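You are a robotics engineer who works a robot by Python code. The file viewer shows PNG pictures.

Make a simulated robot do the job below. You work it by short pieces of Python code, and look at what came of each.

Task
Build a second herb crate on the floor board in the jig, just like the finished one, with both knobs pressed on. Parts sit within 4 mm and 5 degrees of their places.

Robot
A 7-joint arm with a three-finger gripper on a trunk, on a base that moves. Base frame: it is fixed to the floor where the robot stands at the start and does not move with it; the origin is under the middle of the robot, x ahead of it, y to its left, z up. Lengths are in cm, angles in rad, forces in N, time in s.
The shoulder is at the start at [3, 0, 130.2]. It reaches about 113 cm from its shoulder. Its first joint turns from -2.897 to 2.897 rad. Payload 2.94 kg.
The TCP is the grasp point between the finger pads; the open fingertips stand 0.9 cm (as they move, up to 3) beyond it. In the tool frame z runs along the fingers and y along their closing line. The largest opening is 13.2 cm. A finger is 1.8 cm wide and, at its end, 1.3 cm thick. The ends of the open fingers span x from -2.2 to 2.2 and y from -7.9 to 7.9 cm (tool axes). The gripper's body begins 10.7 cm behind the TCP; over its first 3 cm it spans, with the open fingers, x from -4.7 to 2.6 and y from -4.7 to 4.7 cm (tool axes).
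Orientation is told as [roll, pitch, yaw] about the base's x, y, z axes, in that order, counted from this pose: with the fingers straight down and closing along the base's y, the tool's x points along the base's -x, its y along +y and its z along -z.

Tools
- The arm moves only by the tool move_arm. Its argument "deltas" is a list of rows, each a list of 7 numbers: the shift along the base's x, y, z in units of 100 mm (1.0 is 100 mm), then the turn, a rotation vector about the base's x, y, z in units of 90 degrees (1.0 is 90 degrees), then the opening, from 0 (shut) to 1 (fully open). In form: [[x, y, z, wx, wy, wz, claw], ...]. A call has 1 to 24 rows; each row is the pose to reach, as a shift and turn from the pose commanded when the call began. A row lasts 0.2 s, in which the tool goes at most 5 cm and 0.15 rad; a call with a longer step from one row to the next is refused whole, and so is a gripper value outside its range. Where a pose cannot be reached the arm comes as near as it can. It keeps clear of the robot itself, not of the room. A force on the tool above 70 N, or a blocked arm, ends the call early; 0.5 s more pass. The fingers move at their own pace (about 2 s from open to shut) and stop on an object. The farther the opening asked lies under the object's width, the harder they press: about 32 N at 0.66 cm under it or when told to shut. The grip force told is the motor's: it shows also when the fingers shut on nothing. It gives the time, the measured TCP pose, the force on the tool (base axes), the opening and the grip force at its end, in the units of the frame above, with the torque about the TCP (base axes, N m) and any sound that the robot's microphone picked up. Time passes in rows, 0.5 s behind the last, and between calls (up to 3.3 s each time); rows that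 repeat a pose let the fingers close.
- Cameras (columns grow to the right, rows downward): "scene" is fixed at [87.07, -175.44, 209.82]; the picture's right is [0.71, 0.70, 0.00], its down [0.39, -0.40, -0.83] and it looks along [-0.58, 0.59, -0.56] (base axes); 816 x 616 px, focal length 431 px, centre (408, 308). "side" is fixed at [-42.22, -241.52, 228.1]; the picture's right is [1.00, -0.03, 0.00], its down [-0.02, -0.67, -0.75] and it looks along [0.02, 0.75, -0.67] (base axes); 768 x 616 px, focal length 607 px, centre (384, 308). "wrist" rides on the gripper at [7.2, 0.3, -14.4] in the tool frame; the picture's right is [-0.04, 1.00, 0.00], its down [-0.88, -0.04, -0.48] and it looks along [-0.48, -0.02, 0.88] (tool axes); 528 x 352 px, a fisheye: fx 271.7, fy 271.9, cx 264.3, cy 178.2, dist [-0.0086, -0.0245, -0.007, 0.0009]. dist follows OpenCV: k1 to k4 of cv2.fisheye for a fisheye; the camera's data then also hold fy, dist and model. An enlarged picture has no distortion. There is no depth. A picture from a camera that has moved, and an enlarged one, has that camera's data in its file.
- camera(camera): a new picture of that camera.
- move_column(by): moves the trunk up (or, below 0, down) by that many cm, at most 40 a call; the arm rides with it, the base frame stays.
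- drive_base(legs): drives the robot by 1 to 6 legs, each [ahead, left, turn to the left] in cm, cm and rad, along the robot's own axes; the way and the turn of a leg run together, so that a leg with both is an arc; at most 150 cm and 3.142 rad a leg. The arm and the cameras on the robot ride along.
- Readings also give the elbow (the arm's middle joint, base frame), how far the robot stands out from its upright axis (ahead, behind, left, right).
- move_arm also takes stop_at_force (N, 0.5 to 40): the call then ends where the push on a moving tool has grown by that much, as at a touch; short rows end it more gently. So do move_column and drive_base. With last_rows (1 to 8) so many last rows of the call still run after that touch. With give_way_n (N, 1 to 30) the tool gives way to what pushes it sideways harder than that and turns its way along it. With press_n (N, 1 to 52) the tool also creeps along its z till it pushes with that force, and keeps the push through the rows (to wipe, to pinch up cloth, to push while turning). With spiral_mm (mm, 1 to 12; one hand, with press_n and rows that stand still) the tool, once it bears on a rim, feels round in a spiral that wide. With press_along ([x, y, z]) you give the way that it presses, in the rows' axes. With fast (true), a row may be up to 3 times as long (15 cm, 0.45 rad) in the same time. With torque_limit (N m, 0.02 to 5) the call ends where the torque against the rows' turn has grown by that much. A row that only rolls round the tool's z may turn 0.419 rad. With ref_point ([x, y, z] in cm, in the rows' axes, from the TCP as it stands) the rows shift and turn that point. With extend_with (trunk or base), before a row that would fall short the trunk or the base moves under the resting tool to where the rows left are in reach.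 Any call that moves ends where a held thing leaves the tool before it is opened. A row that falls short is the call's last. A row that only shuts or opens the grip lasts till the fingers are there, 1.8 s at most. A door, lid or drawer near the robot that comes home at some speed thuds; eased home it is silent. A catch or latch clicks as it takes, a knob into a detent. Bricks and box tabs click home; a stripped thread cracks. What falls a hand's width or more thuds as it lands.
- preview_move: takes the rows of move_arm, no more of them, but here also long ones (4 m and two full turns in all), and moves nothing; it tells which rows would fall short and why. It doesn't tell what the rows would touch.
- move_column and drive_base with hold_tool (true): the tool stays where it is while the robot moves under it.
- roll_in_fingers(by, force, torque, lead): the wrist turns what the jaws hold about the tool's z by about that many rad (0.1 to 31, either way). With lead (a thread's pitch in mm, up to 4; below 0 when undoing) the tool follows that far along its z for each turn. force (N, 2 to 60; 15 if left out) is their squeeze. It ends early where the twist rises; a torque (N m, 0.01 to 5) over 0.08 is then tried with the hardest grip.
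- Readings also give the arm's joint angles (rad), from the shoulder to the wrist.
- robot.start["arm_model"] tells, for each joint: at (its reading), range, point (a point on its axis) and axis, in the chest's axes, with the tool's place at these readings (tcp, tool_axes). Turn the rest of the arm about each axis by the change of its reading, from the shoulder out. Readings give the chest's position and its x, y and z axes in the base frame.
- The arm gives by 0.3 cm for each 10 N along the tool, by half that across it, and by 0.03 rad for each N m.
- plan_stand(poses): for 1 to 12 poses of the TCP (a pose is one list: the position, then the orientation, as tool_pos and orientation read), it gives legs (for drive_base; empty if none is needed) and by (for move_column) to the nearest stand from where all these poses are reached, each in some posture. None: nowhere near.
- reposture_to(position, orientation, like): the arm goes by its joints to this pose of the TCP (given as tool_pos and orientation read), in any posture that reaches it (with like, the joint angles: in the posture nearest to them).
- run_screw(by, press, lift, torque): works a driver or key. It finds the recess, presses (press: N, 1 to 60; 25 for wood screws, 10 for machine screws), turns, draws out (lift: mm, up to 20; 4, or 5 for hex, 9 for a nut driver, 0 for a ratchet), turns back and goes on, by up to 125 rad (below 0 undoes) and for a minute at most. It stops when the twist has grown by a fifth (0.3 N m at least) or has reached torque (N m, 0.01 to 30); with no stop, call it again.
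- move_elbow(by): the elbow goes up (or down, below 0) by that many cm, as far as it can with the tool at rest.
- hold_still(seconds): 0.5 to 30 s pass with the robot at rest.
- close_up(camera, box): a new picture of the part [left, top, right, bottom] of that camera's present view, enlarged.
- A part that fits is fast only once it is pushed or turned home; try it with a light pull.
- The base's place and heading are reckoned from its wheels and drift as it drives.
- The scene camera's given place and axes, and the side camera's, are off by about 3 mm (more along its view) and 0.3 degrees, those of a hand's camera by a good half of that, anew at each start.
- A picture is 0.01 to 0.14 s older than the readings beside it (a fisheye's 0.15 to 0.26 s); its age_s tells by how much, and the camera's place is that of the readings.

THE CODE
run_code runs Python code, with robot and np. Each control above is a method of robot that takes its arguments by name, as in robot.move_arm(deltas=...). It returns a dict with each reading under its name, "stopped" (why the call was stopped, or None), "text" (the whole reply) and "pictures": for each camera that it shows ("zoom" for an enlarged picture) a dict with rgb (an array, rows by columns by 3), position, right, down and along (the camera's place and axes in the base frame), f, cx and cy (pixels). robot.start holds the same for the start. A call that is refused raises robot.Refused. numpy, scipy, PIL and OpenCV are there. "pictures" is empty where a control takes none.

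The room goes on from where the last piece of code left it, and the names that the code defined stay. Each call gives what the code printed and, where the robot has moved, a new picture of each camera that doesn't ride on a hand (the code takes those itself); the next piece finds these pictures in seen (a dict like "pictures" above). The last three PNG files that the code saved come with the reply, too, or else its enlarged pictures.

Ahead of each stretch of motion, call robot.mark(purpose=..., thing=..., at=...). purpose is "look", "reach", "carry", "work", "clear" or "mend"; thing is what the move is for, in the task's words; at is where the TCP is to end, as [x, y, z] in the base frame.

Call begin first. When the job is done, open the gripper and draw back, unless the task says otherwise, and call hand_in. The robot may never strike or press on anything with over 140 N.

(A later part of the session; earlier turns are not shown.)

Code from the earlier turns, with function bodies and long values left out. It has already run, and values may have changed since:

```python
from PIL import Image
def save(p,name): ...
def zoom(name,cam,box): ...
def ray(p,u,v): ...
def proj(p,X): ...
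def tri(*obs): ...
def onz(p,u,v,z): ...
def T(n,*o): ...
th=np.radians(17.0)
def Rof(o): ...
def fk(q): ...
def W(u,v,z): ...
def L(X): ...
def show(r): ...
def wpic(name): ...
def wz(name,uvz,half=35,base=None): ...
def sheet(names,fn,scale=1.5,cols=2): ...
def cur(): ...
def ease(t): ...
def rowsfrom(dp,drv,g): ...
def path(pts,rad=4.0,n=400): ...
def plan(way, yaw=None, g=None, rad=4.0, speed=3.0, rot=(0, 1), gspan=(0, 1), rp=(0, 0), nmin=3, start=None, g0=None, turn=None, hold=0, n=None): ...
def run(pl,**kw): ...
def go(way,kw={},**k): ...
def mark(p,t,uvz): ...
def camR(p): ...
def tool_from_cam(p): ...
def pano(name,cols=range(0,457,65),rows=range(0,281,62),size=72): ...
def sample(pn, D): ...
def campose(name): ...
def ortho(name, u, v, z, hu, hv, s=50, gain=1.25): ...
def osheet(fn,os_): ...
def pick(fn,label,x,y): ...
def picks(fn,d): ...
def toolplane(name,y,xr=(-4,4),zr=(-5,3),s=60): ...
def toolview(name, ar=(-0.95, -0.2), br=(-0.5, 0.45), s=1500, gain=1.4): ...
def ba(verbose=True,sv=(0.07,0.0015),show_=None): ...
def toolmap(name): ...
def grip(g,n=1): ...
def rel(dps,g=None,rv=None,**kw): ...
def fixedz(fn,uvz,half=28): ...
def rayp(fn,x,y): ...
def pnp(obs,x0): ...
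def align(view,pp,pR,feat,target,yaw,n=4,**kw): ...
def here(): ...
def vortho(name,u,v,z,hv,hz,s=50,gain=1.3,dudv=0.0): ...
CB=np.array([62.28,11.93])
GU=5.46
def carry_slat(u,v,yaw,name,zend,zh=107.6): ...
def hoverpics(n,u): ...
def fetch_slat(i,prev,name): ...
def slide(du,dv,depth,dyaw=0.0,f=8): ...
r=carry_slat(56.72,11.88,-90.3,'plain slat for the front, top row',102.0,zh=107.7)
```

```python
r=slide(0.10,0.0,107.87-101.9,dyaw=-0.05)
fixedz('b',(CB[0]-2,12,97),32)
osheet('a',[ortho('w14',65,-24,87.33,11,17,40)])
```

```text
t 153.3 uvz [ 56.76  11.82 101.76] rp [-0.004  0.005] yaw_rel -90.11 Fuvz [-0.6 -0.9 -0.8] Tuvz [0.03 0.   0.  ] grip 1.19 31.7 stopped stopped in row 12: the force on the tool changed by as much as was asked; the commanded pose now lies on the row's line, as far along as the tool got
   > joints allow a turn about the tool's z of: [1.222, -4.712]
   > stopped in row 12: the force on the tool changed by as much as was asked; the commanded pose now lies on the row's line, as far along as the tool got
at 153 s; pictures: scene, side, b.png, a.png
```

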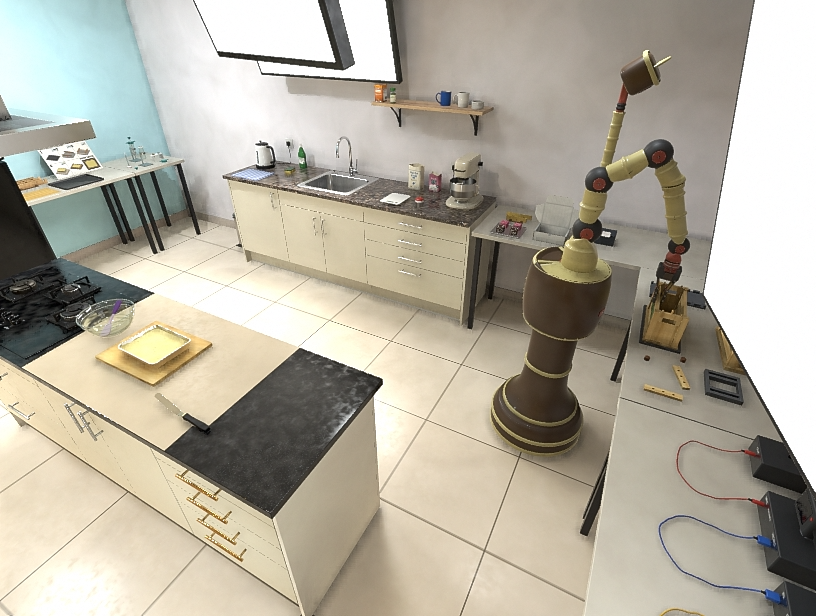

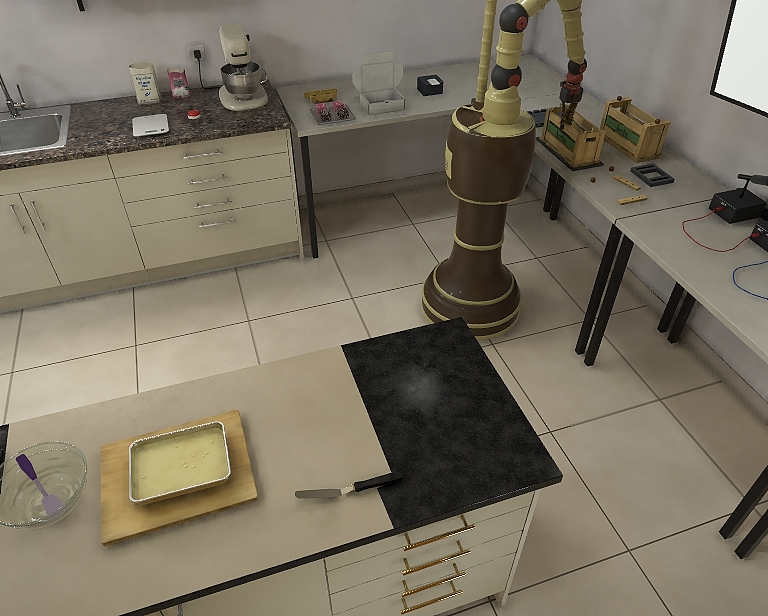

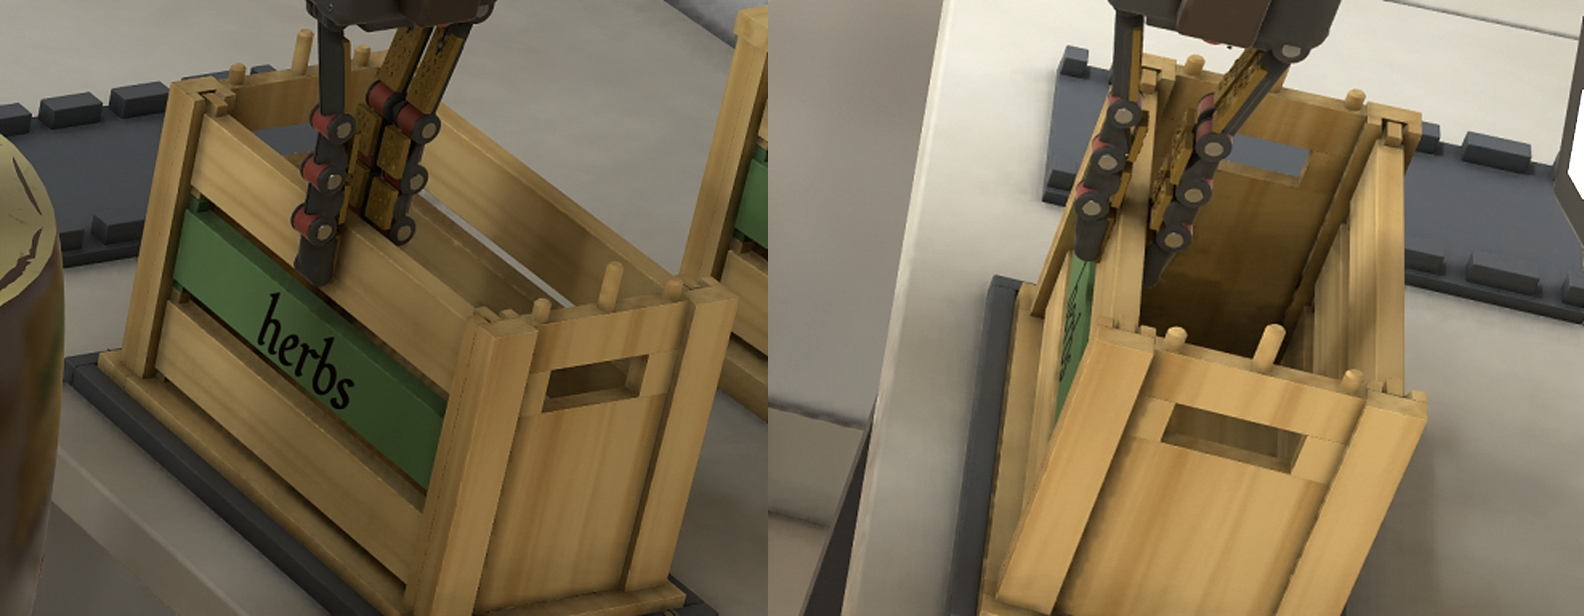

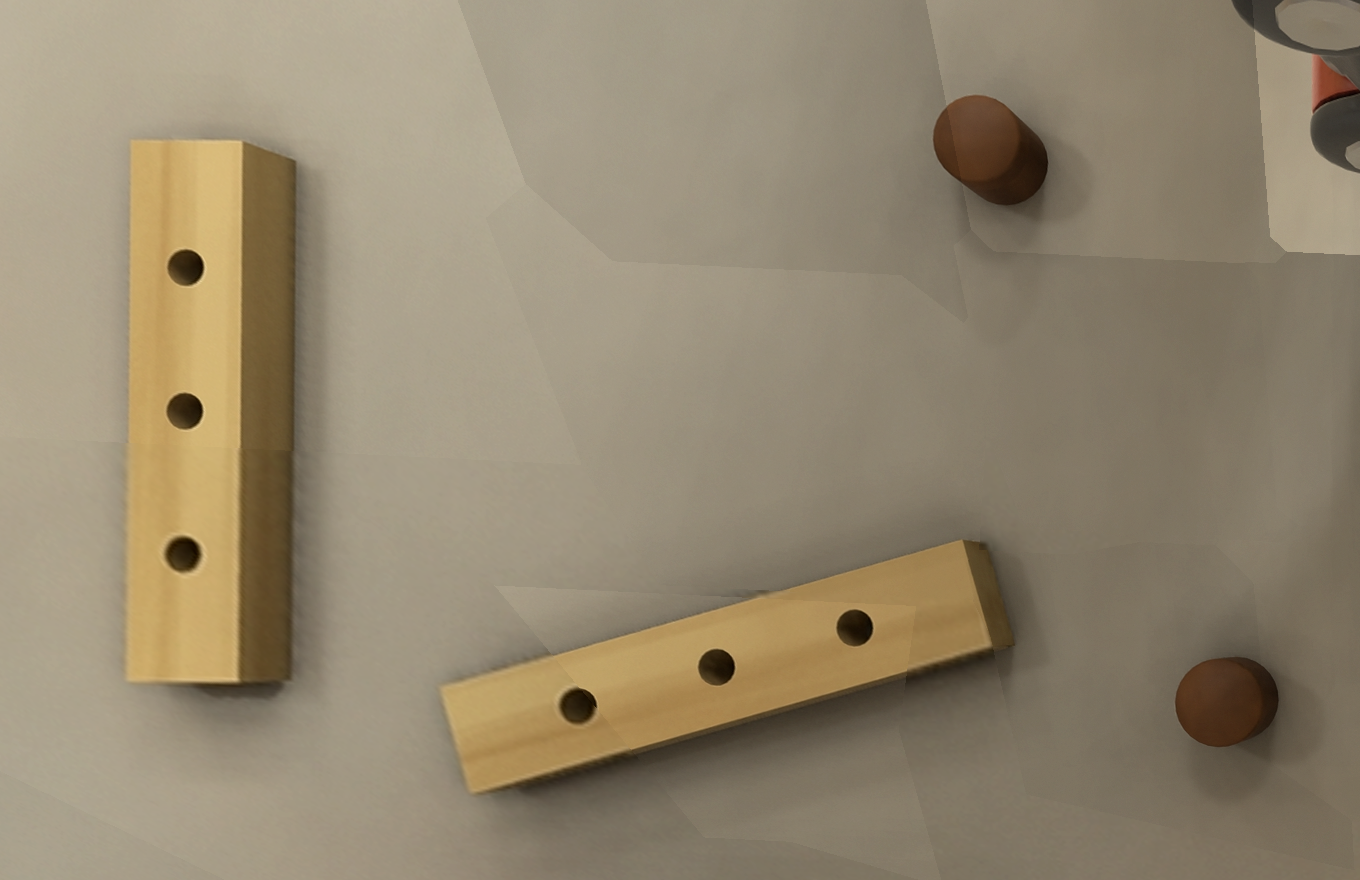

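```python
p,o=here()
mark('clear','plain slat for the front, top row',(p[0],p[1],110))
r=grip(3.0)
bA=np.array([70.68,-23.15])
mark('reach','first top bar',(*bA,89.3))
r=go([(p[0],p[1],111),(66,-11,111),(*bA,102),(*bA,92)],rad=[4,6,4],yaw=-74.2,g=4.5,gspan=(0.1,1),start=(p,o),speed=3.2,rot=(0.12,0.85),hold=1)
wpic('w26'); pano('w26',cols=[130,195,235,270,325],rows=range(0,281,62)); tp,to=toolmap('w26'); print(tp,np.degrees(to-[0,0,th]),L(campose('w26')[0]))
osheet('a',[ortho('w26',*bA,87.33,6,8,70)])
Image.fromarray(toolview('w26',ar=(-0.8,-0.2),br=(-0.35,0.35),s=1800)).save('b.png')
```

```text
t 154.2 uvz [ 56.71  11.8  101.71] rp [-0.005  0.003] yaw_rel -90.11 Fuvz [-0.8 -0.3  0.4] Tuvz [0.04 0.02 0.  ] grip 3.0 0.0 stopped None
   > mean force: [-0.34, 0.07, 0.4]
   > joints allow a turn about the tool's z of: [1.222, -4.712]
rows 19
t 158.7 uvz [ 70.49 -23.18  92.12] rp [-0.001 -0.004] yaw_rel -74.52 Fuvz [ 0.1 -0.8  0.1] Tuvz [ 0.01  0.01 -0.01] grip 4.52 0.1 stopped None
   > joints allow a turn about the tool's z of: [2.094, -3.665]
[ 70.60257993 -23.0258535   92.04508828] [-2.79454824e-03 -1.24074356e-01 -7.46141563e+01] [ 68.7984421  -16.18644571 106.42808216]
at 159 s; pictures: scene, side, w26.png, a.png, b.png
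```

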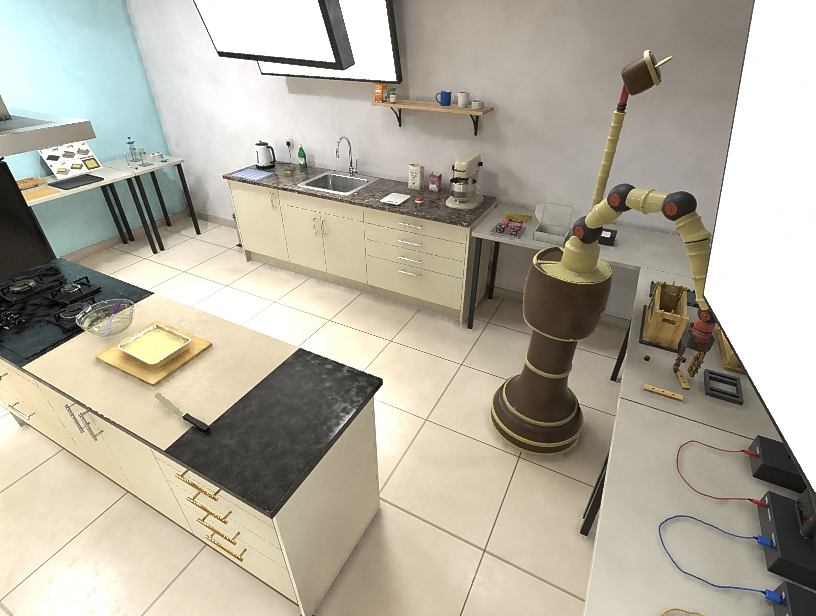

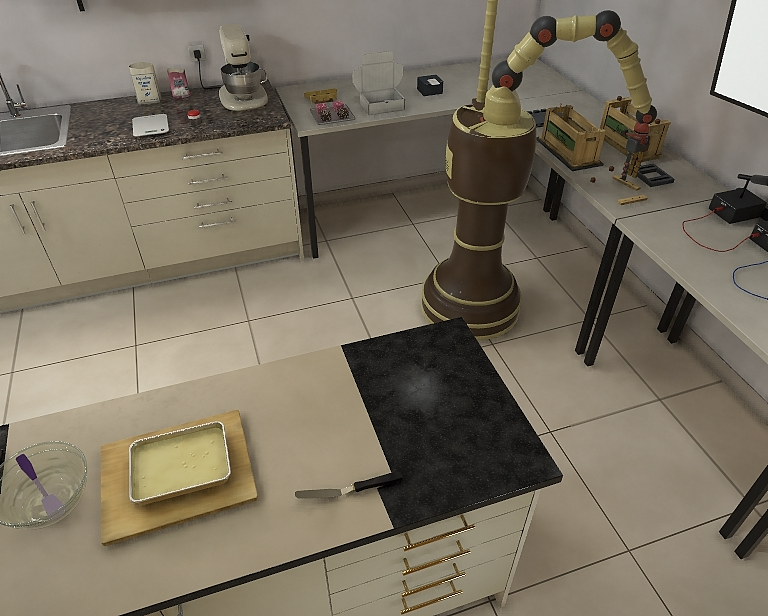

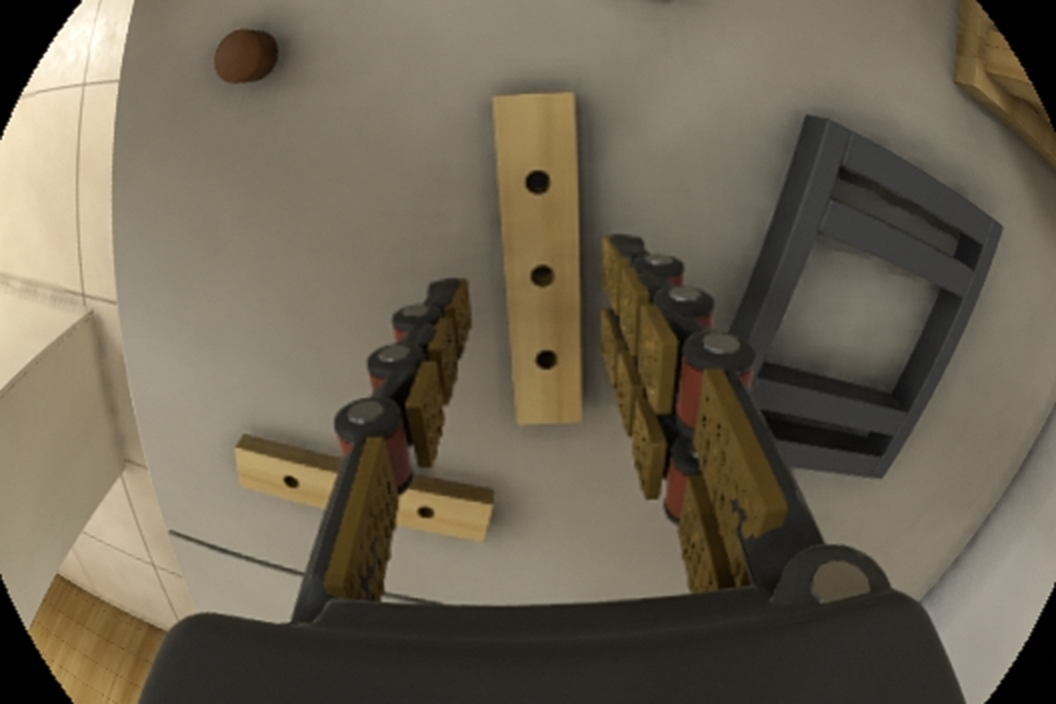

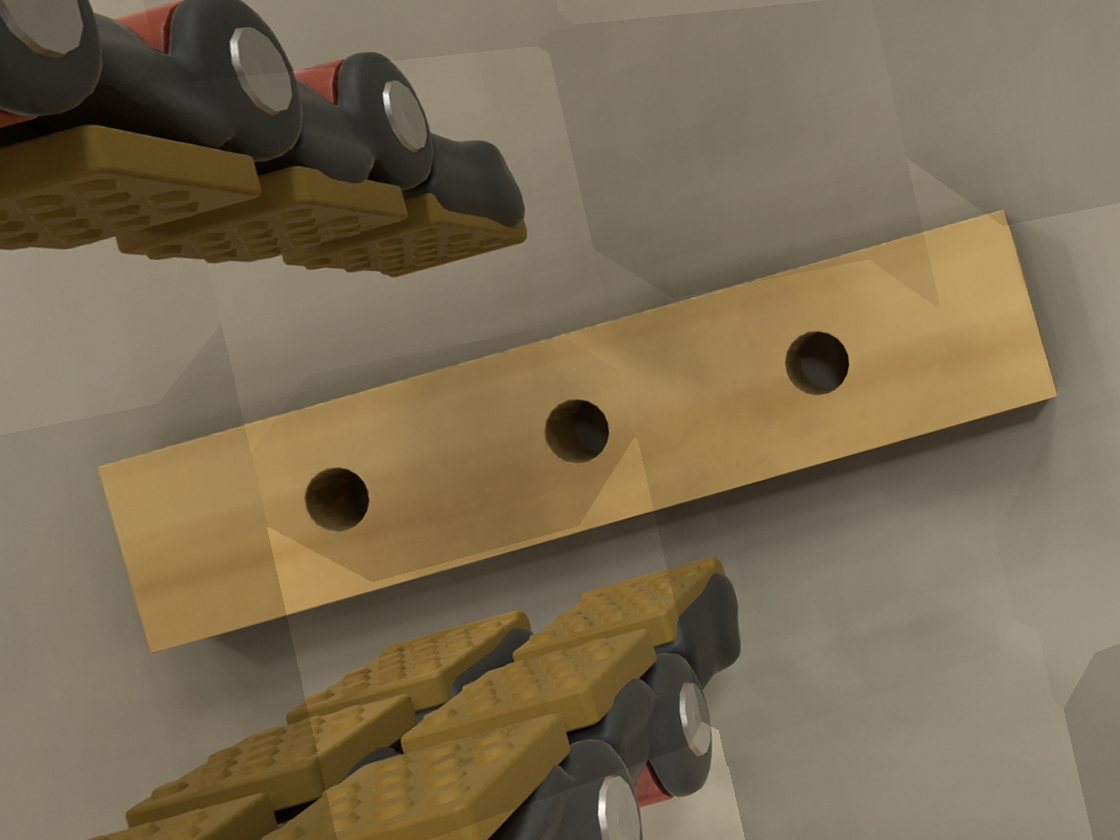

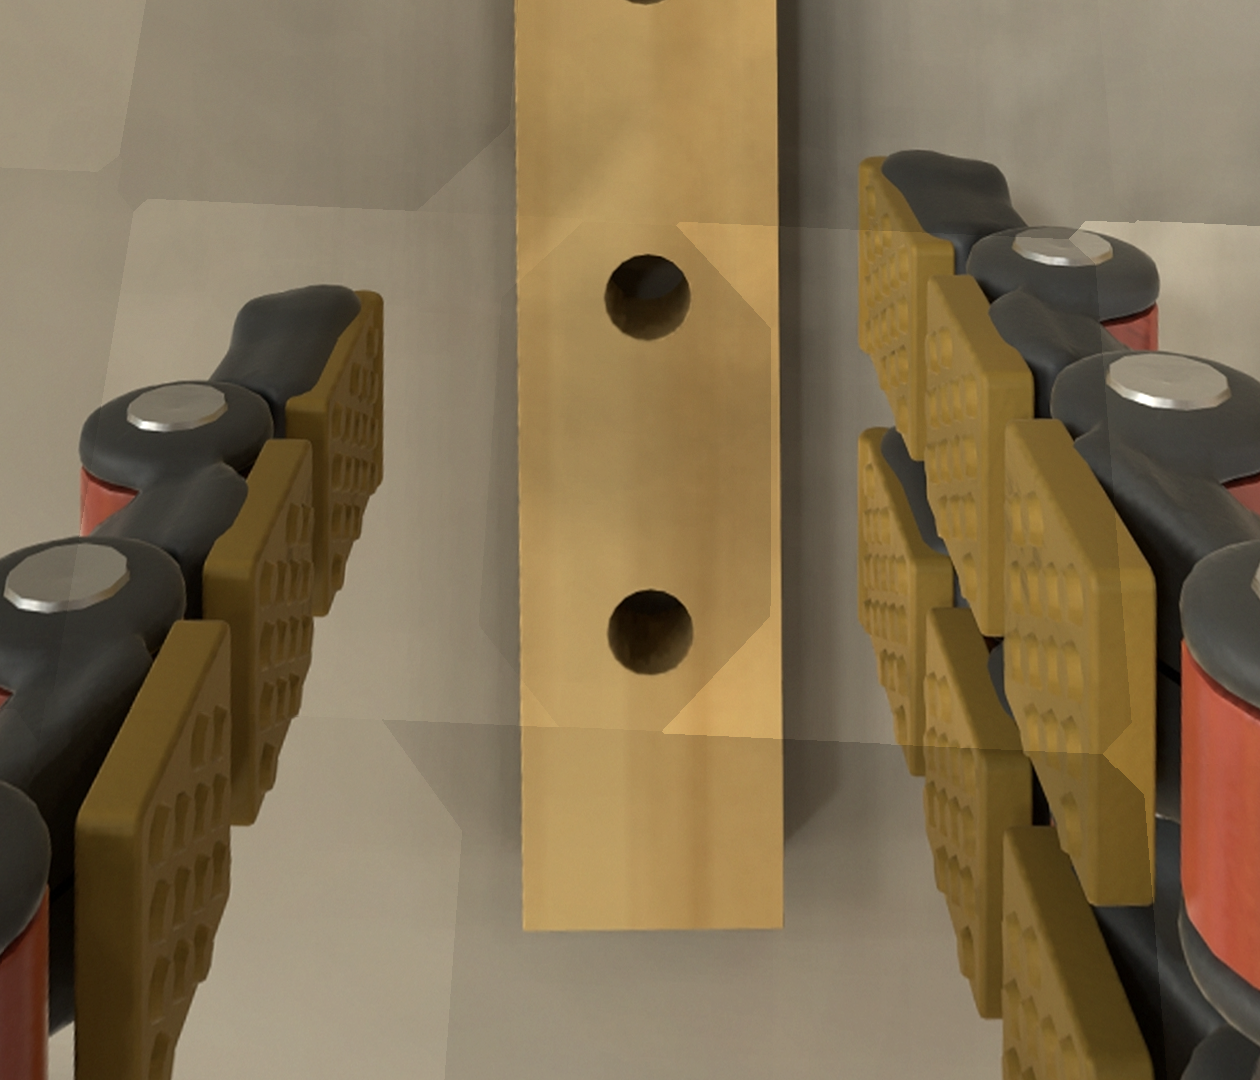

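```python
r=rel([(0.25*k,0.07*k,-z) for k,z in zip((.4,.8,1,1,1,1,1),(0.45,0.95,1.45,1.95,2.45,2.85,3.05))],rv=[np.radians([0,0,0.4])]*7,stop_at_force=4)
r=grip(0)
wpic('w27'); fixedz('b',(*bA,88),12)
```

```text
t 160.5 uvz [ 70.86 -23.13  88.94] rp [ 0.    -0.002] yaw_rel -73.95 Fuvz [-0.4  0.5 -0.5] Tuvz [-0.02 -0.03  0.03] grip 4.52 0.2 stopped None
   > joints allow a turn about the tool's z of: [2.094, -3.665]
t 161.7 uvz [ 70.98 -23.04  88.92] rp [-0.002 -0.005] yaw_rel -74.07 Fuvz [-0.9  0.2  0.5] Tuvz [0.01 0.01 0.02] grip 2.81 31.9 stopped None
   > mean force: [0.19, 0.28, 0.01]
   > joints allow a turn about the tool's z of: [2.094, -3.665]
at 162 s; pictures: scene, side, w27.png, b.png
```

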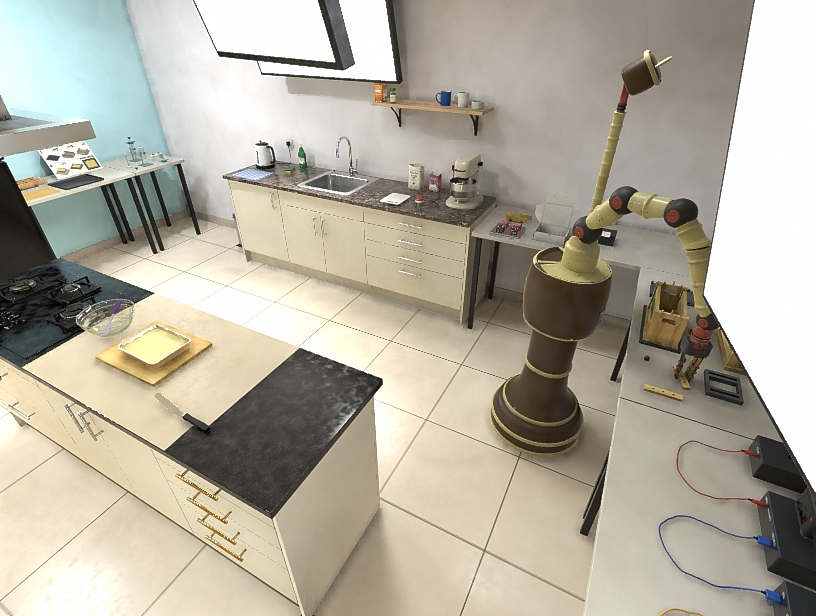

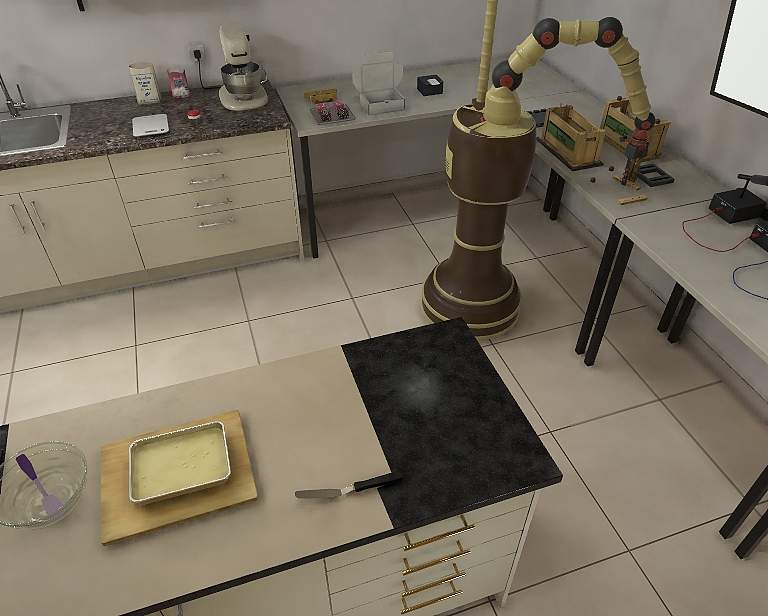

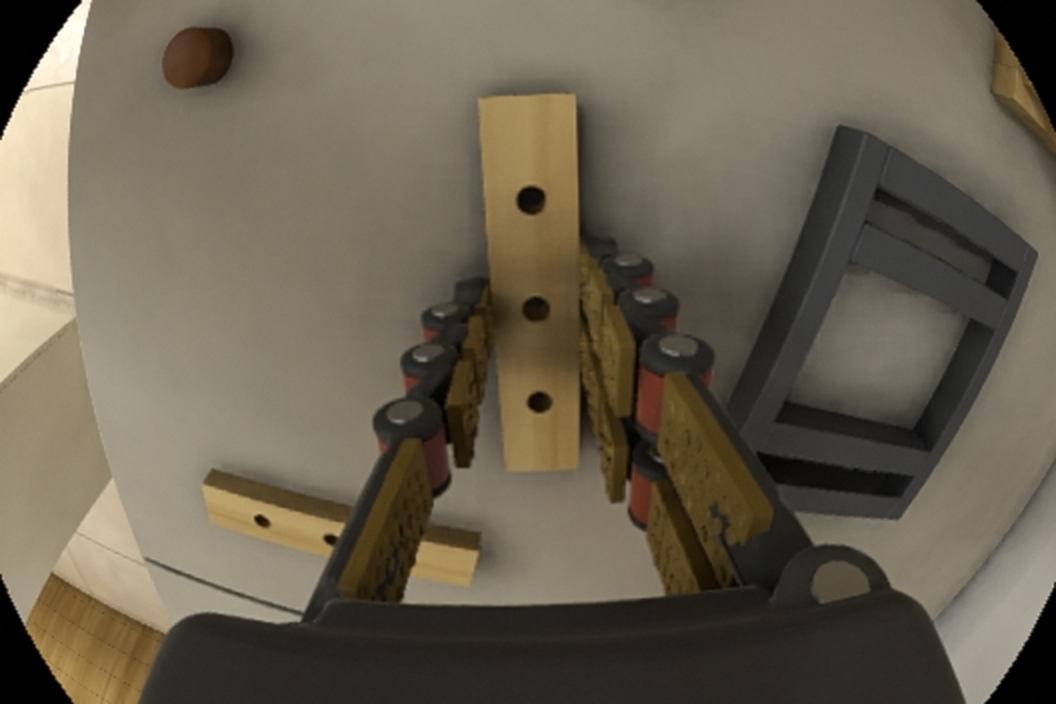

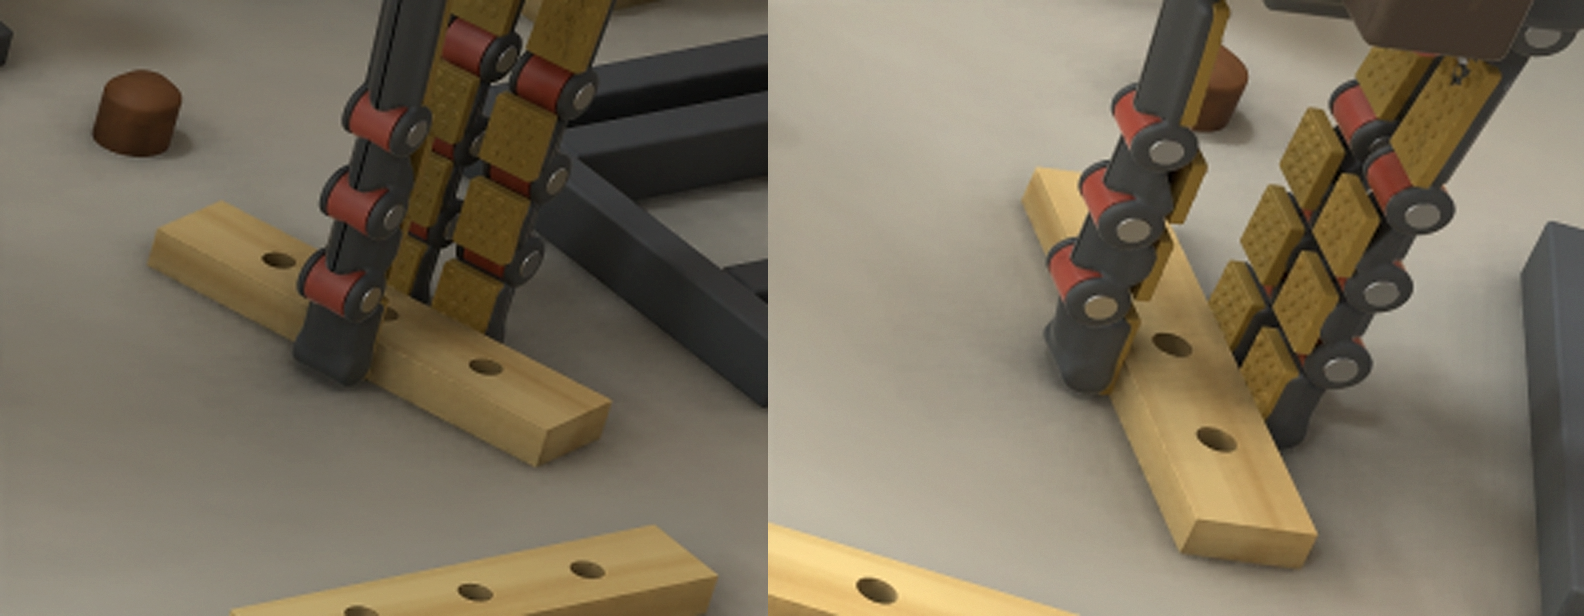

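```python
p,o=here()
PF=np.array([62.3,25.92]); PN=np.array([62.12,-2.1])
mark('carry','first top bar',(*PF,105.8))
r=go([(p[0]-1,p[1]+1,111.5),(PF[0],PF[1]-1,111.5),(*PF,109.2),(*PF,108.6)],rad=[8,2,0.3],yaw=-0.35,start=(p,o),speed=3.4,rot=(0.1,0.85),hold=1)
wpic('w28'); pano('w28',cols=[0,65,130,195,235,270],rows=range(0,281,62)); tp,to=toolmap('w28'); print(tp,np.degrees(to-[0,0,th]),L(campose('w28')[0]))
osheet('a',[ortho('w28',62.3,-2.1,102.88,8,2.5,60),ortho('w28',62.3,24,102.6,8,3,60),ortho('w28',62.3,26,tp[2]-1.8,8,2,60),ortho('w28',57,26,87.83,3,4,60)])
fixedz('b',(*PF,105),10)
```

```text
rows 22
t 166.8 uvz [ 62.31  25.87 108.7 ] rp [ 0.002 -0.002] yaw_rel -0.21 Fuvz [ 0.5  0.5 -0.7] Tuvz [0.   0.01 0.01] grip 2.81 32.0 stopped None
   > joints allow a turn about the tool's z of: [2.443, -3.316]
[ 62.47636047  25.97130496 108.58359723] [ 0.14474837 -0.12057336 -0.31906923] [ 55.40352608  26.04960981 122.96747713]
at 167 s; pictures: scene, side, w28.png, a.png, b.png
```

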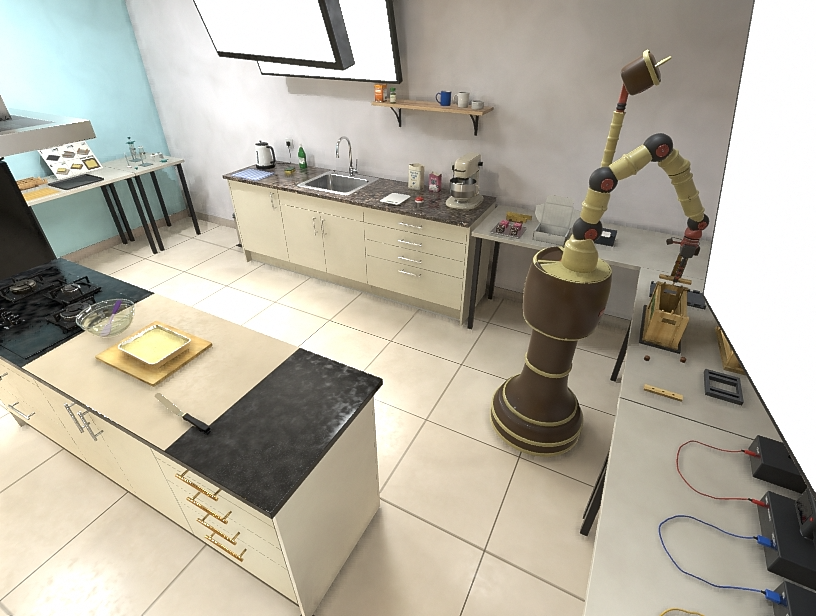

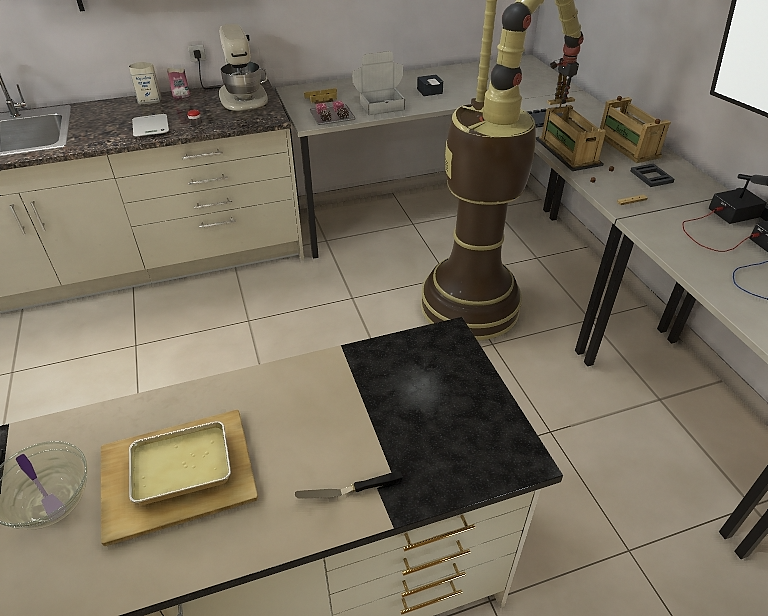

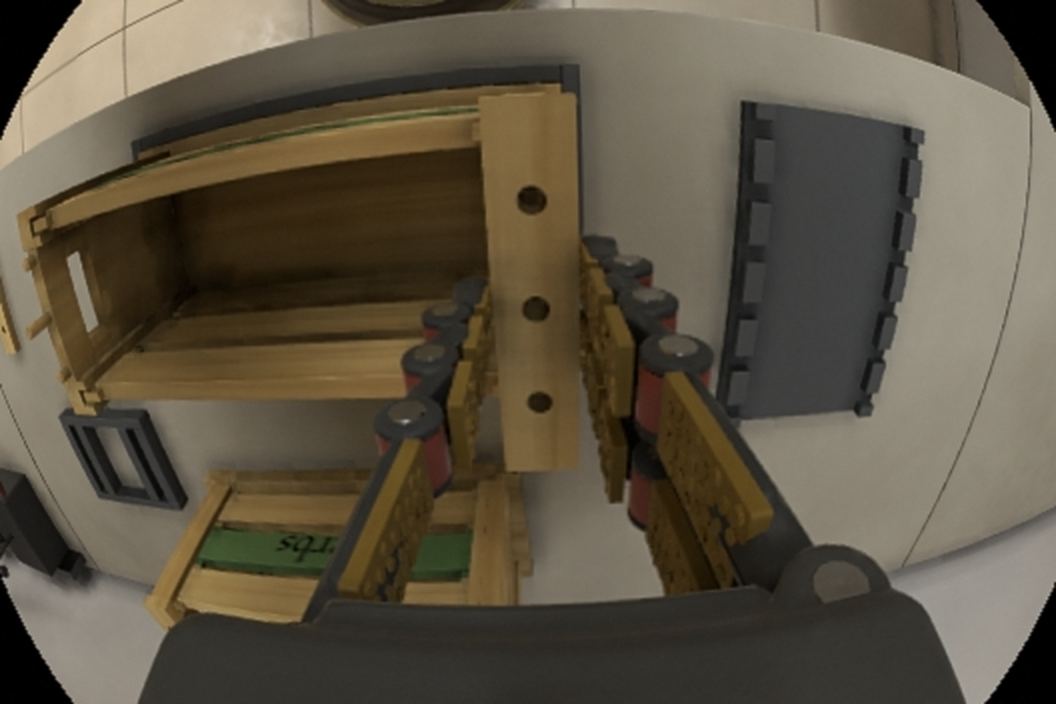

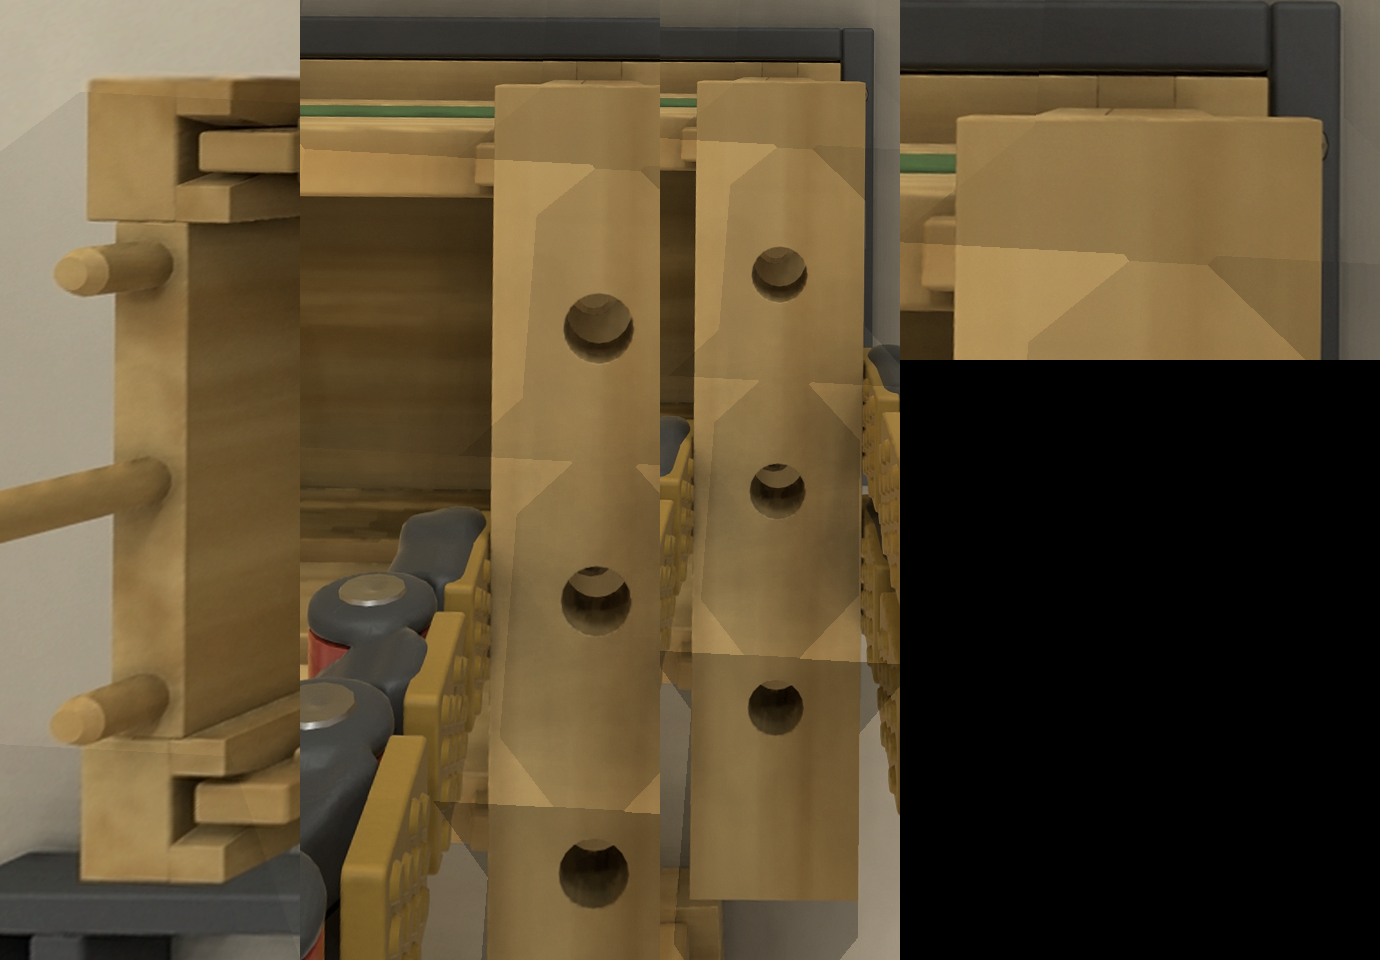

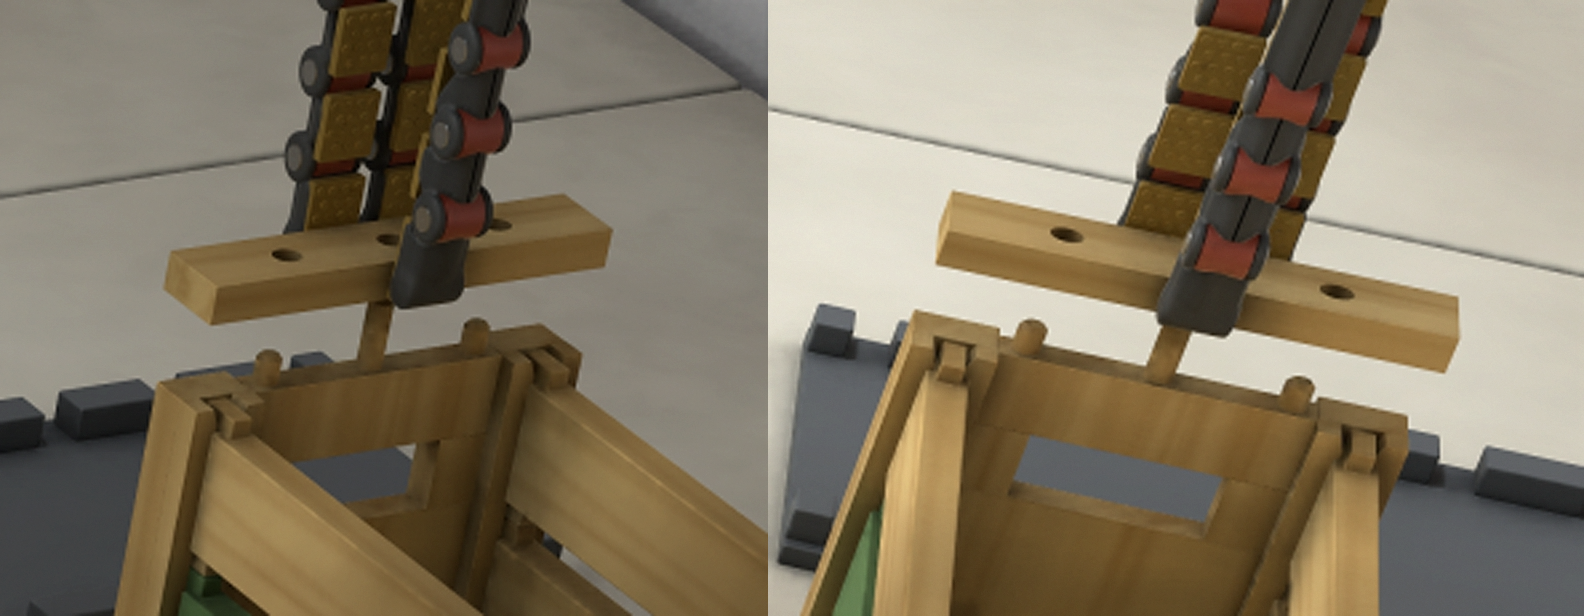

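```python
r=rel([(0,-0.07,-z) for z in (0.1,0.35,0.6,0.9,1.25,1.6,1.9,2.2,2.5,2.8,3.1,3.4)],stop_at_force=8)
wpic('w29'); fixedz('b',(*PF,104),10)
```

```text
t 169.8 uvz [ 62.31  25.92 105.91] rp [ 0.003 -0.001] yaw_rel -0.38 Fuvz [-0.5  0.4 -0.5] Tuvz [0.01 0.02 0.01] grip 2.81 31.8 stopped stopped in row 12: the force on the tool changed by as much as was asked; the commanded pose now lies on the row's line, as far along as the tool got
   > joints allow a turn about the tool's z of: [2.443, -3.316]
   > stopped in row 12: the force on the tool changed by as much as was asked; the commanded pose now lies on the row's line, as far along as the tool got
at 170 s; pictures: scene, side, w29.png, b.png
```

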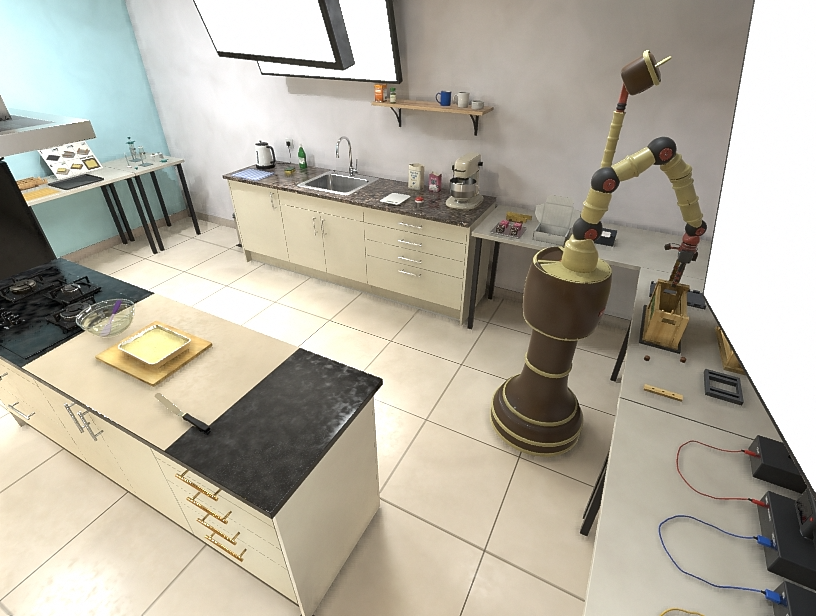

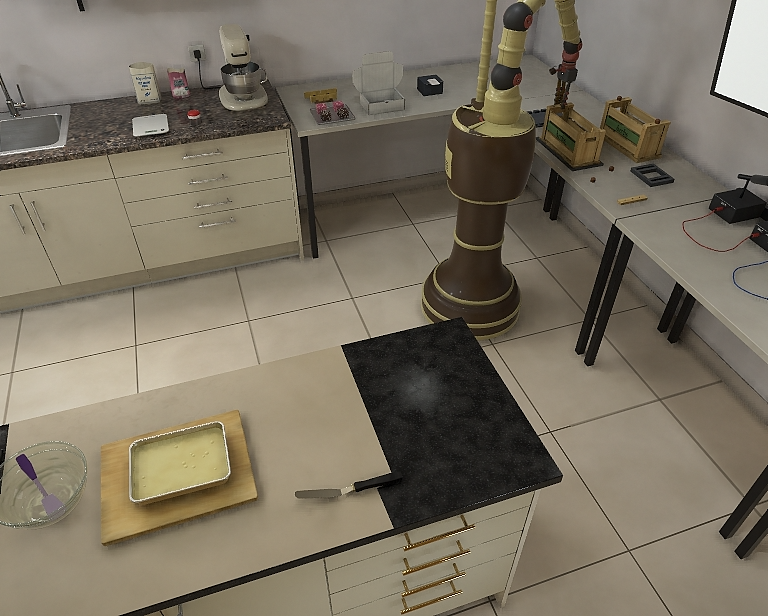

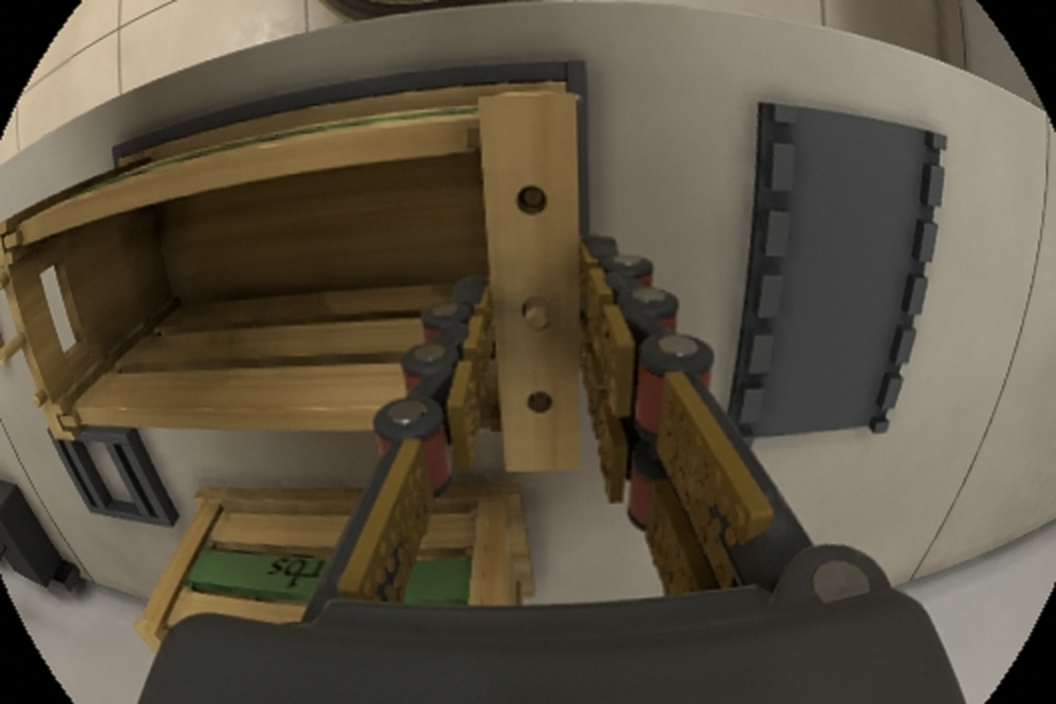

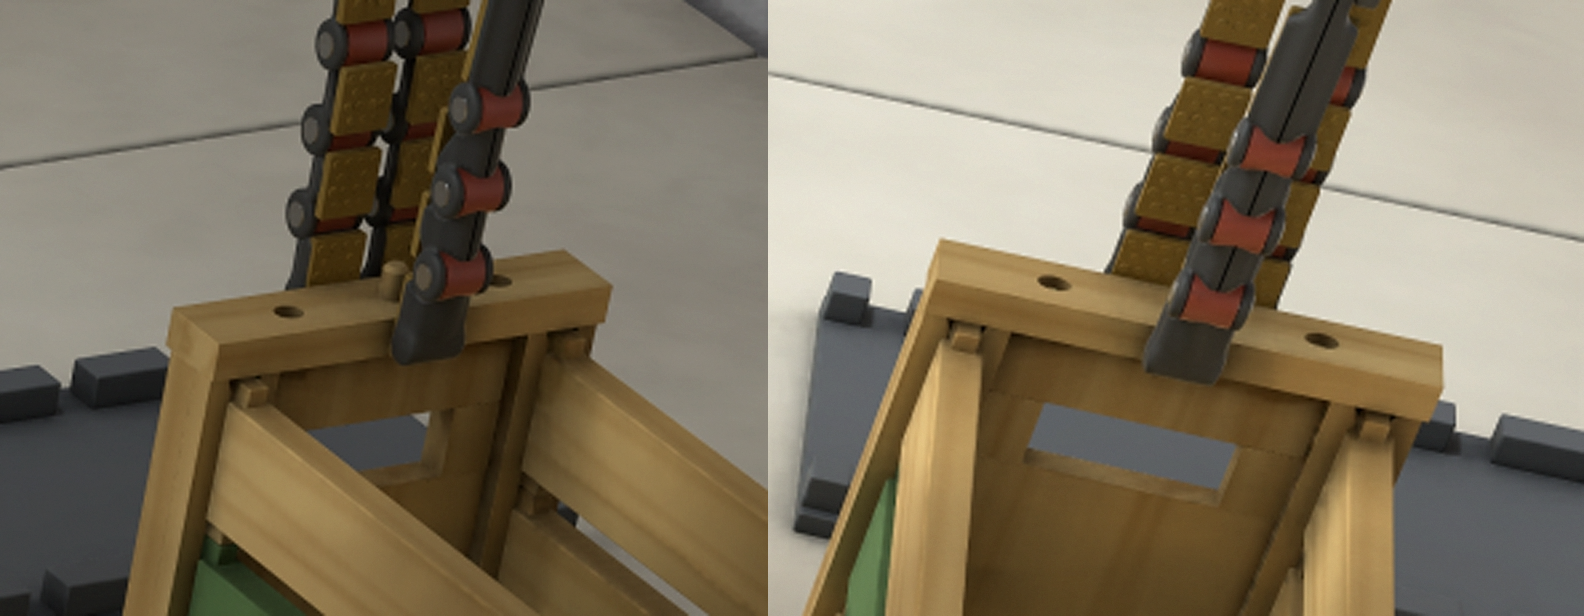

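```python
p,o=here()
mark('clear','first top bar',(p[0],p[1],111))
r=grip(4.5)
bB=np.array([64.3,-36.45])
mark('reach','second top bar',(*bB,88.95))
pl=plan([(p[0],p[1],111),(63.7,-20,111),(*bB,101),(*bB,90.8)],rad=[3,8,4],yaw=-0.4,start=(p,o),speed=3.5)
r=run(pl); assert not r['stopped']
p,o=here(); d=np.array([*bB,88.97])-p
r=rel([d*k for k in (0.28,0.56,0.84,1)],stop_at_force=4)
r=grip(0)
wpic('w30'); fixedz('b',(*bB,88),12)
```

```text
t 170.7 uvz [ 62.31  25.74 105.82] rp [0.003 0.001] yaw_rel -0.38 Fuvz [0.9 0.5 0.2] Tuvz [-0.02 -0.03 -0.01] grip 4.5 0.1 stopped None
   > mean force: [-0.22, -0.17, 0.39]
   > joints allow a turn about the tool's z of: [2.443, -3.316]
rows 23
t 176.3 uvz [ 64.21 -36.63  90.8 ] rp [ 0.003 -0.002] yaw_rel -0.21 Fuvz [ 0.  -0.2 -0.4] Tuvz [0.06 0.02 0.04] grip 4.5 0.2 stopped None
   > joints allow a turn about the tool's z of: [3.665, -2.094]
t 177.4 uvz [ 64.28 -36.62  89.06] rp [0.004 0.001] yaw_rel -0.27 Fuvz [ 0.1  0.8 -1. ] Tuvz [-0.   -0.01  0.02] grip 4.5 0.1 stopped None
   > joints allow a turn about the tool's z of: [3.665, -2.094]
t 178.4 uvz [ 64.29 -36.61  89.04] rp [ 0.    -0.002] yaw_rel -0.21 Fuvz [0.9 0.6 0. ] Tuvz [-0.01 -0.05 -0.05] grip 2.79 30.6 stopped None
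   > mean force: [-0.15, -0.06, 0.18]
   > joints allow a turn about the tool's z of: [3.665, -2.094]
at 178 s; pictures: scene, side, w30.png, b.png
```

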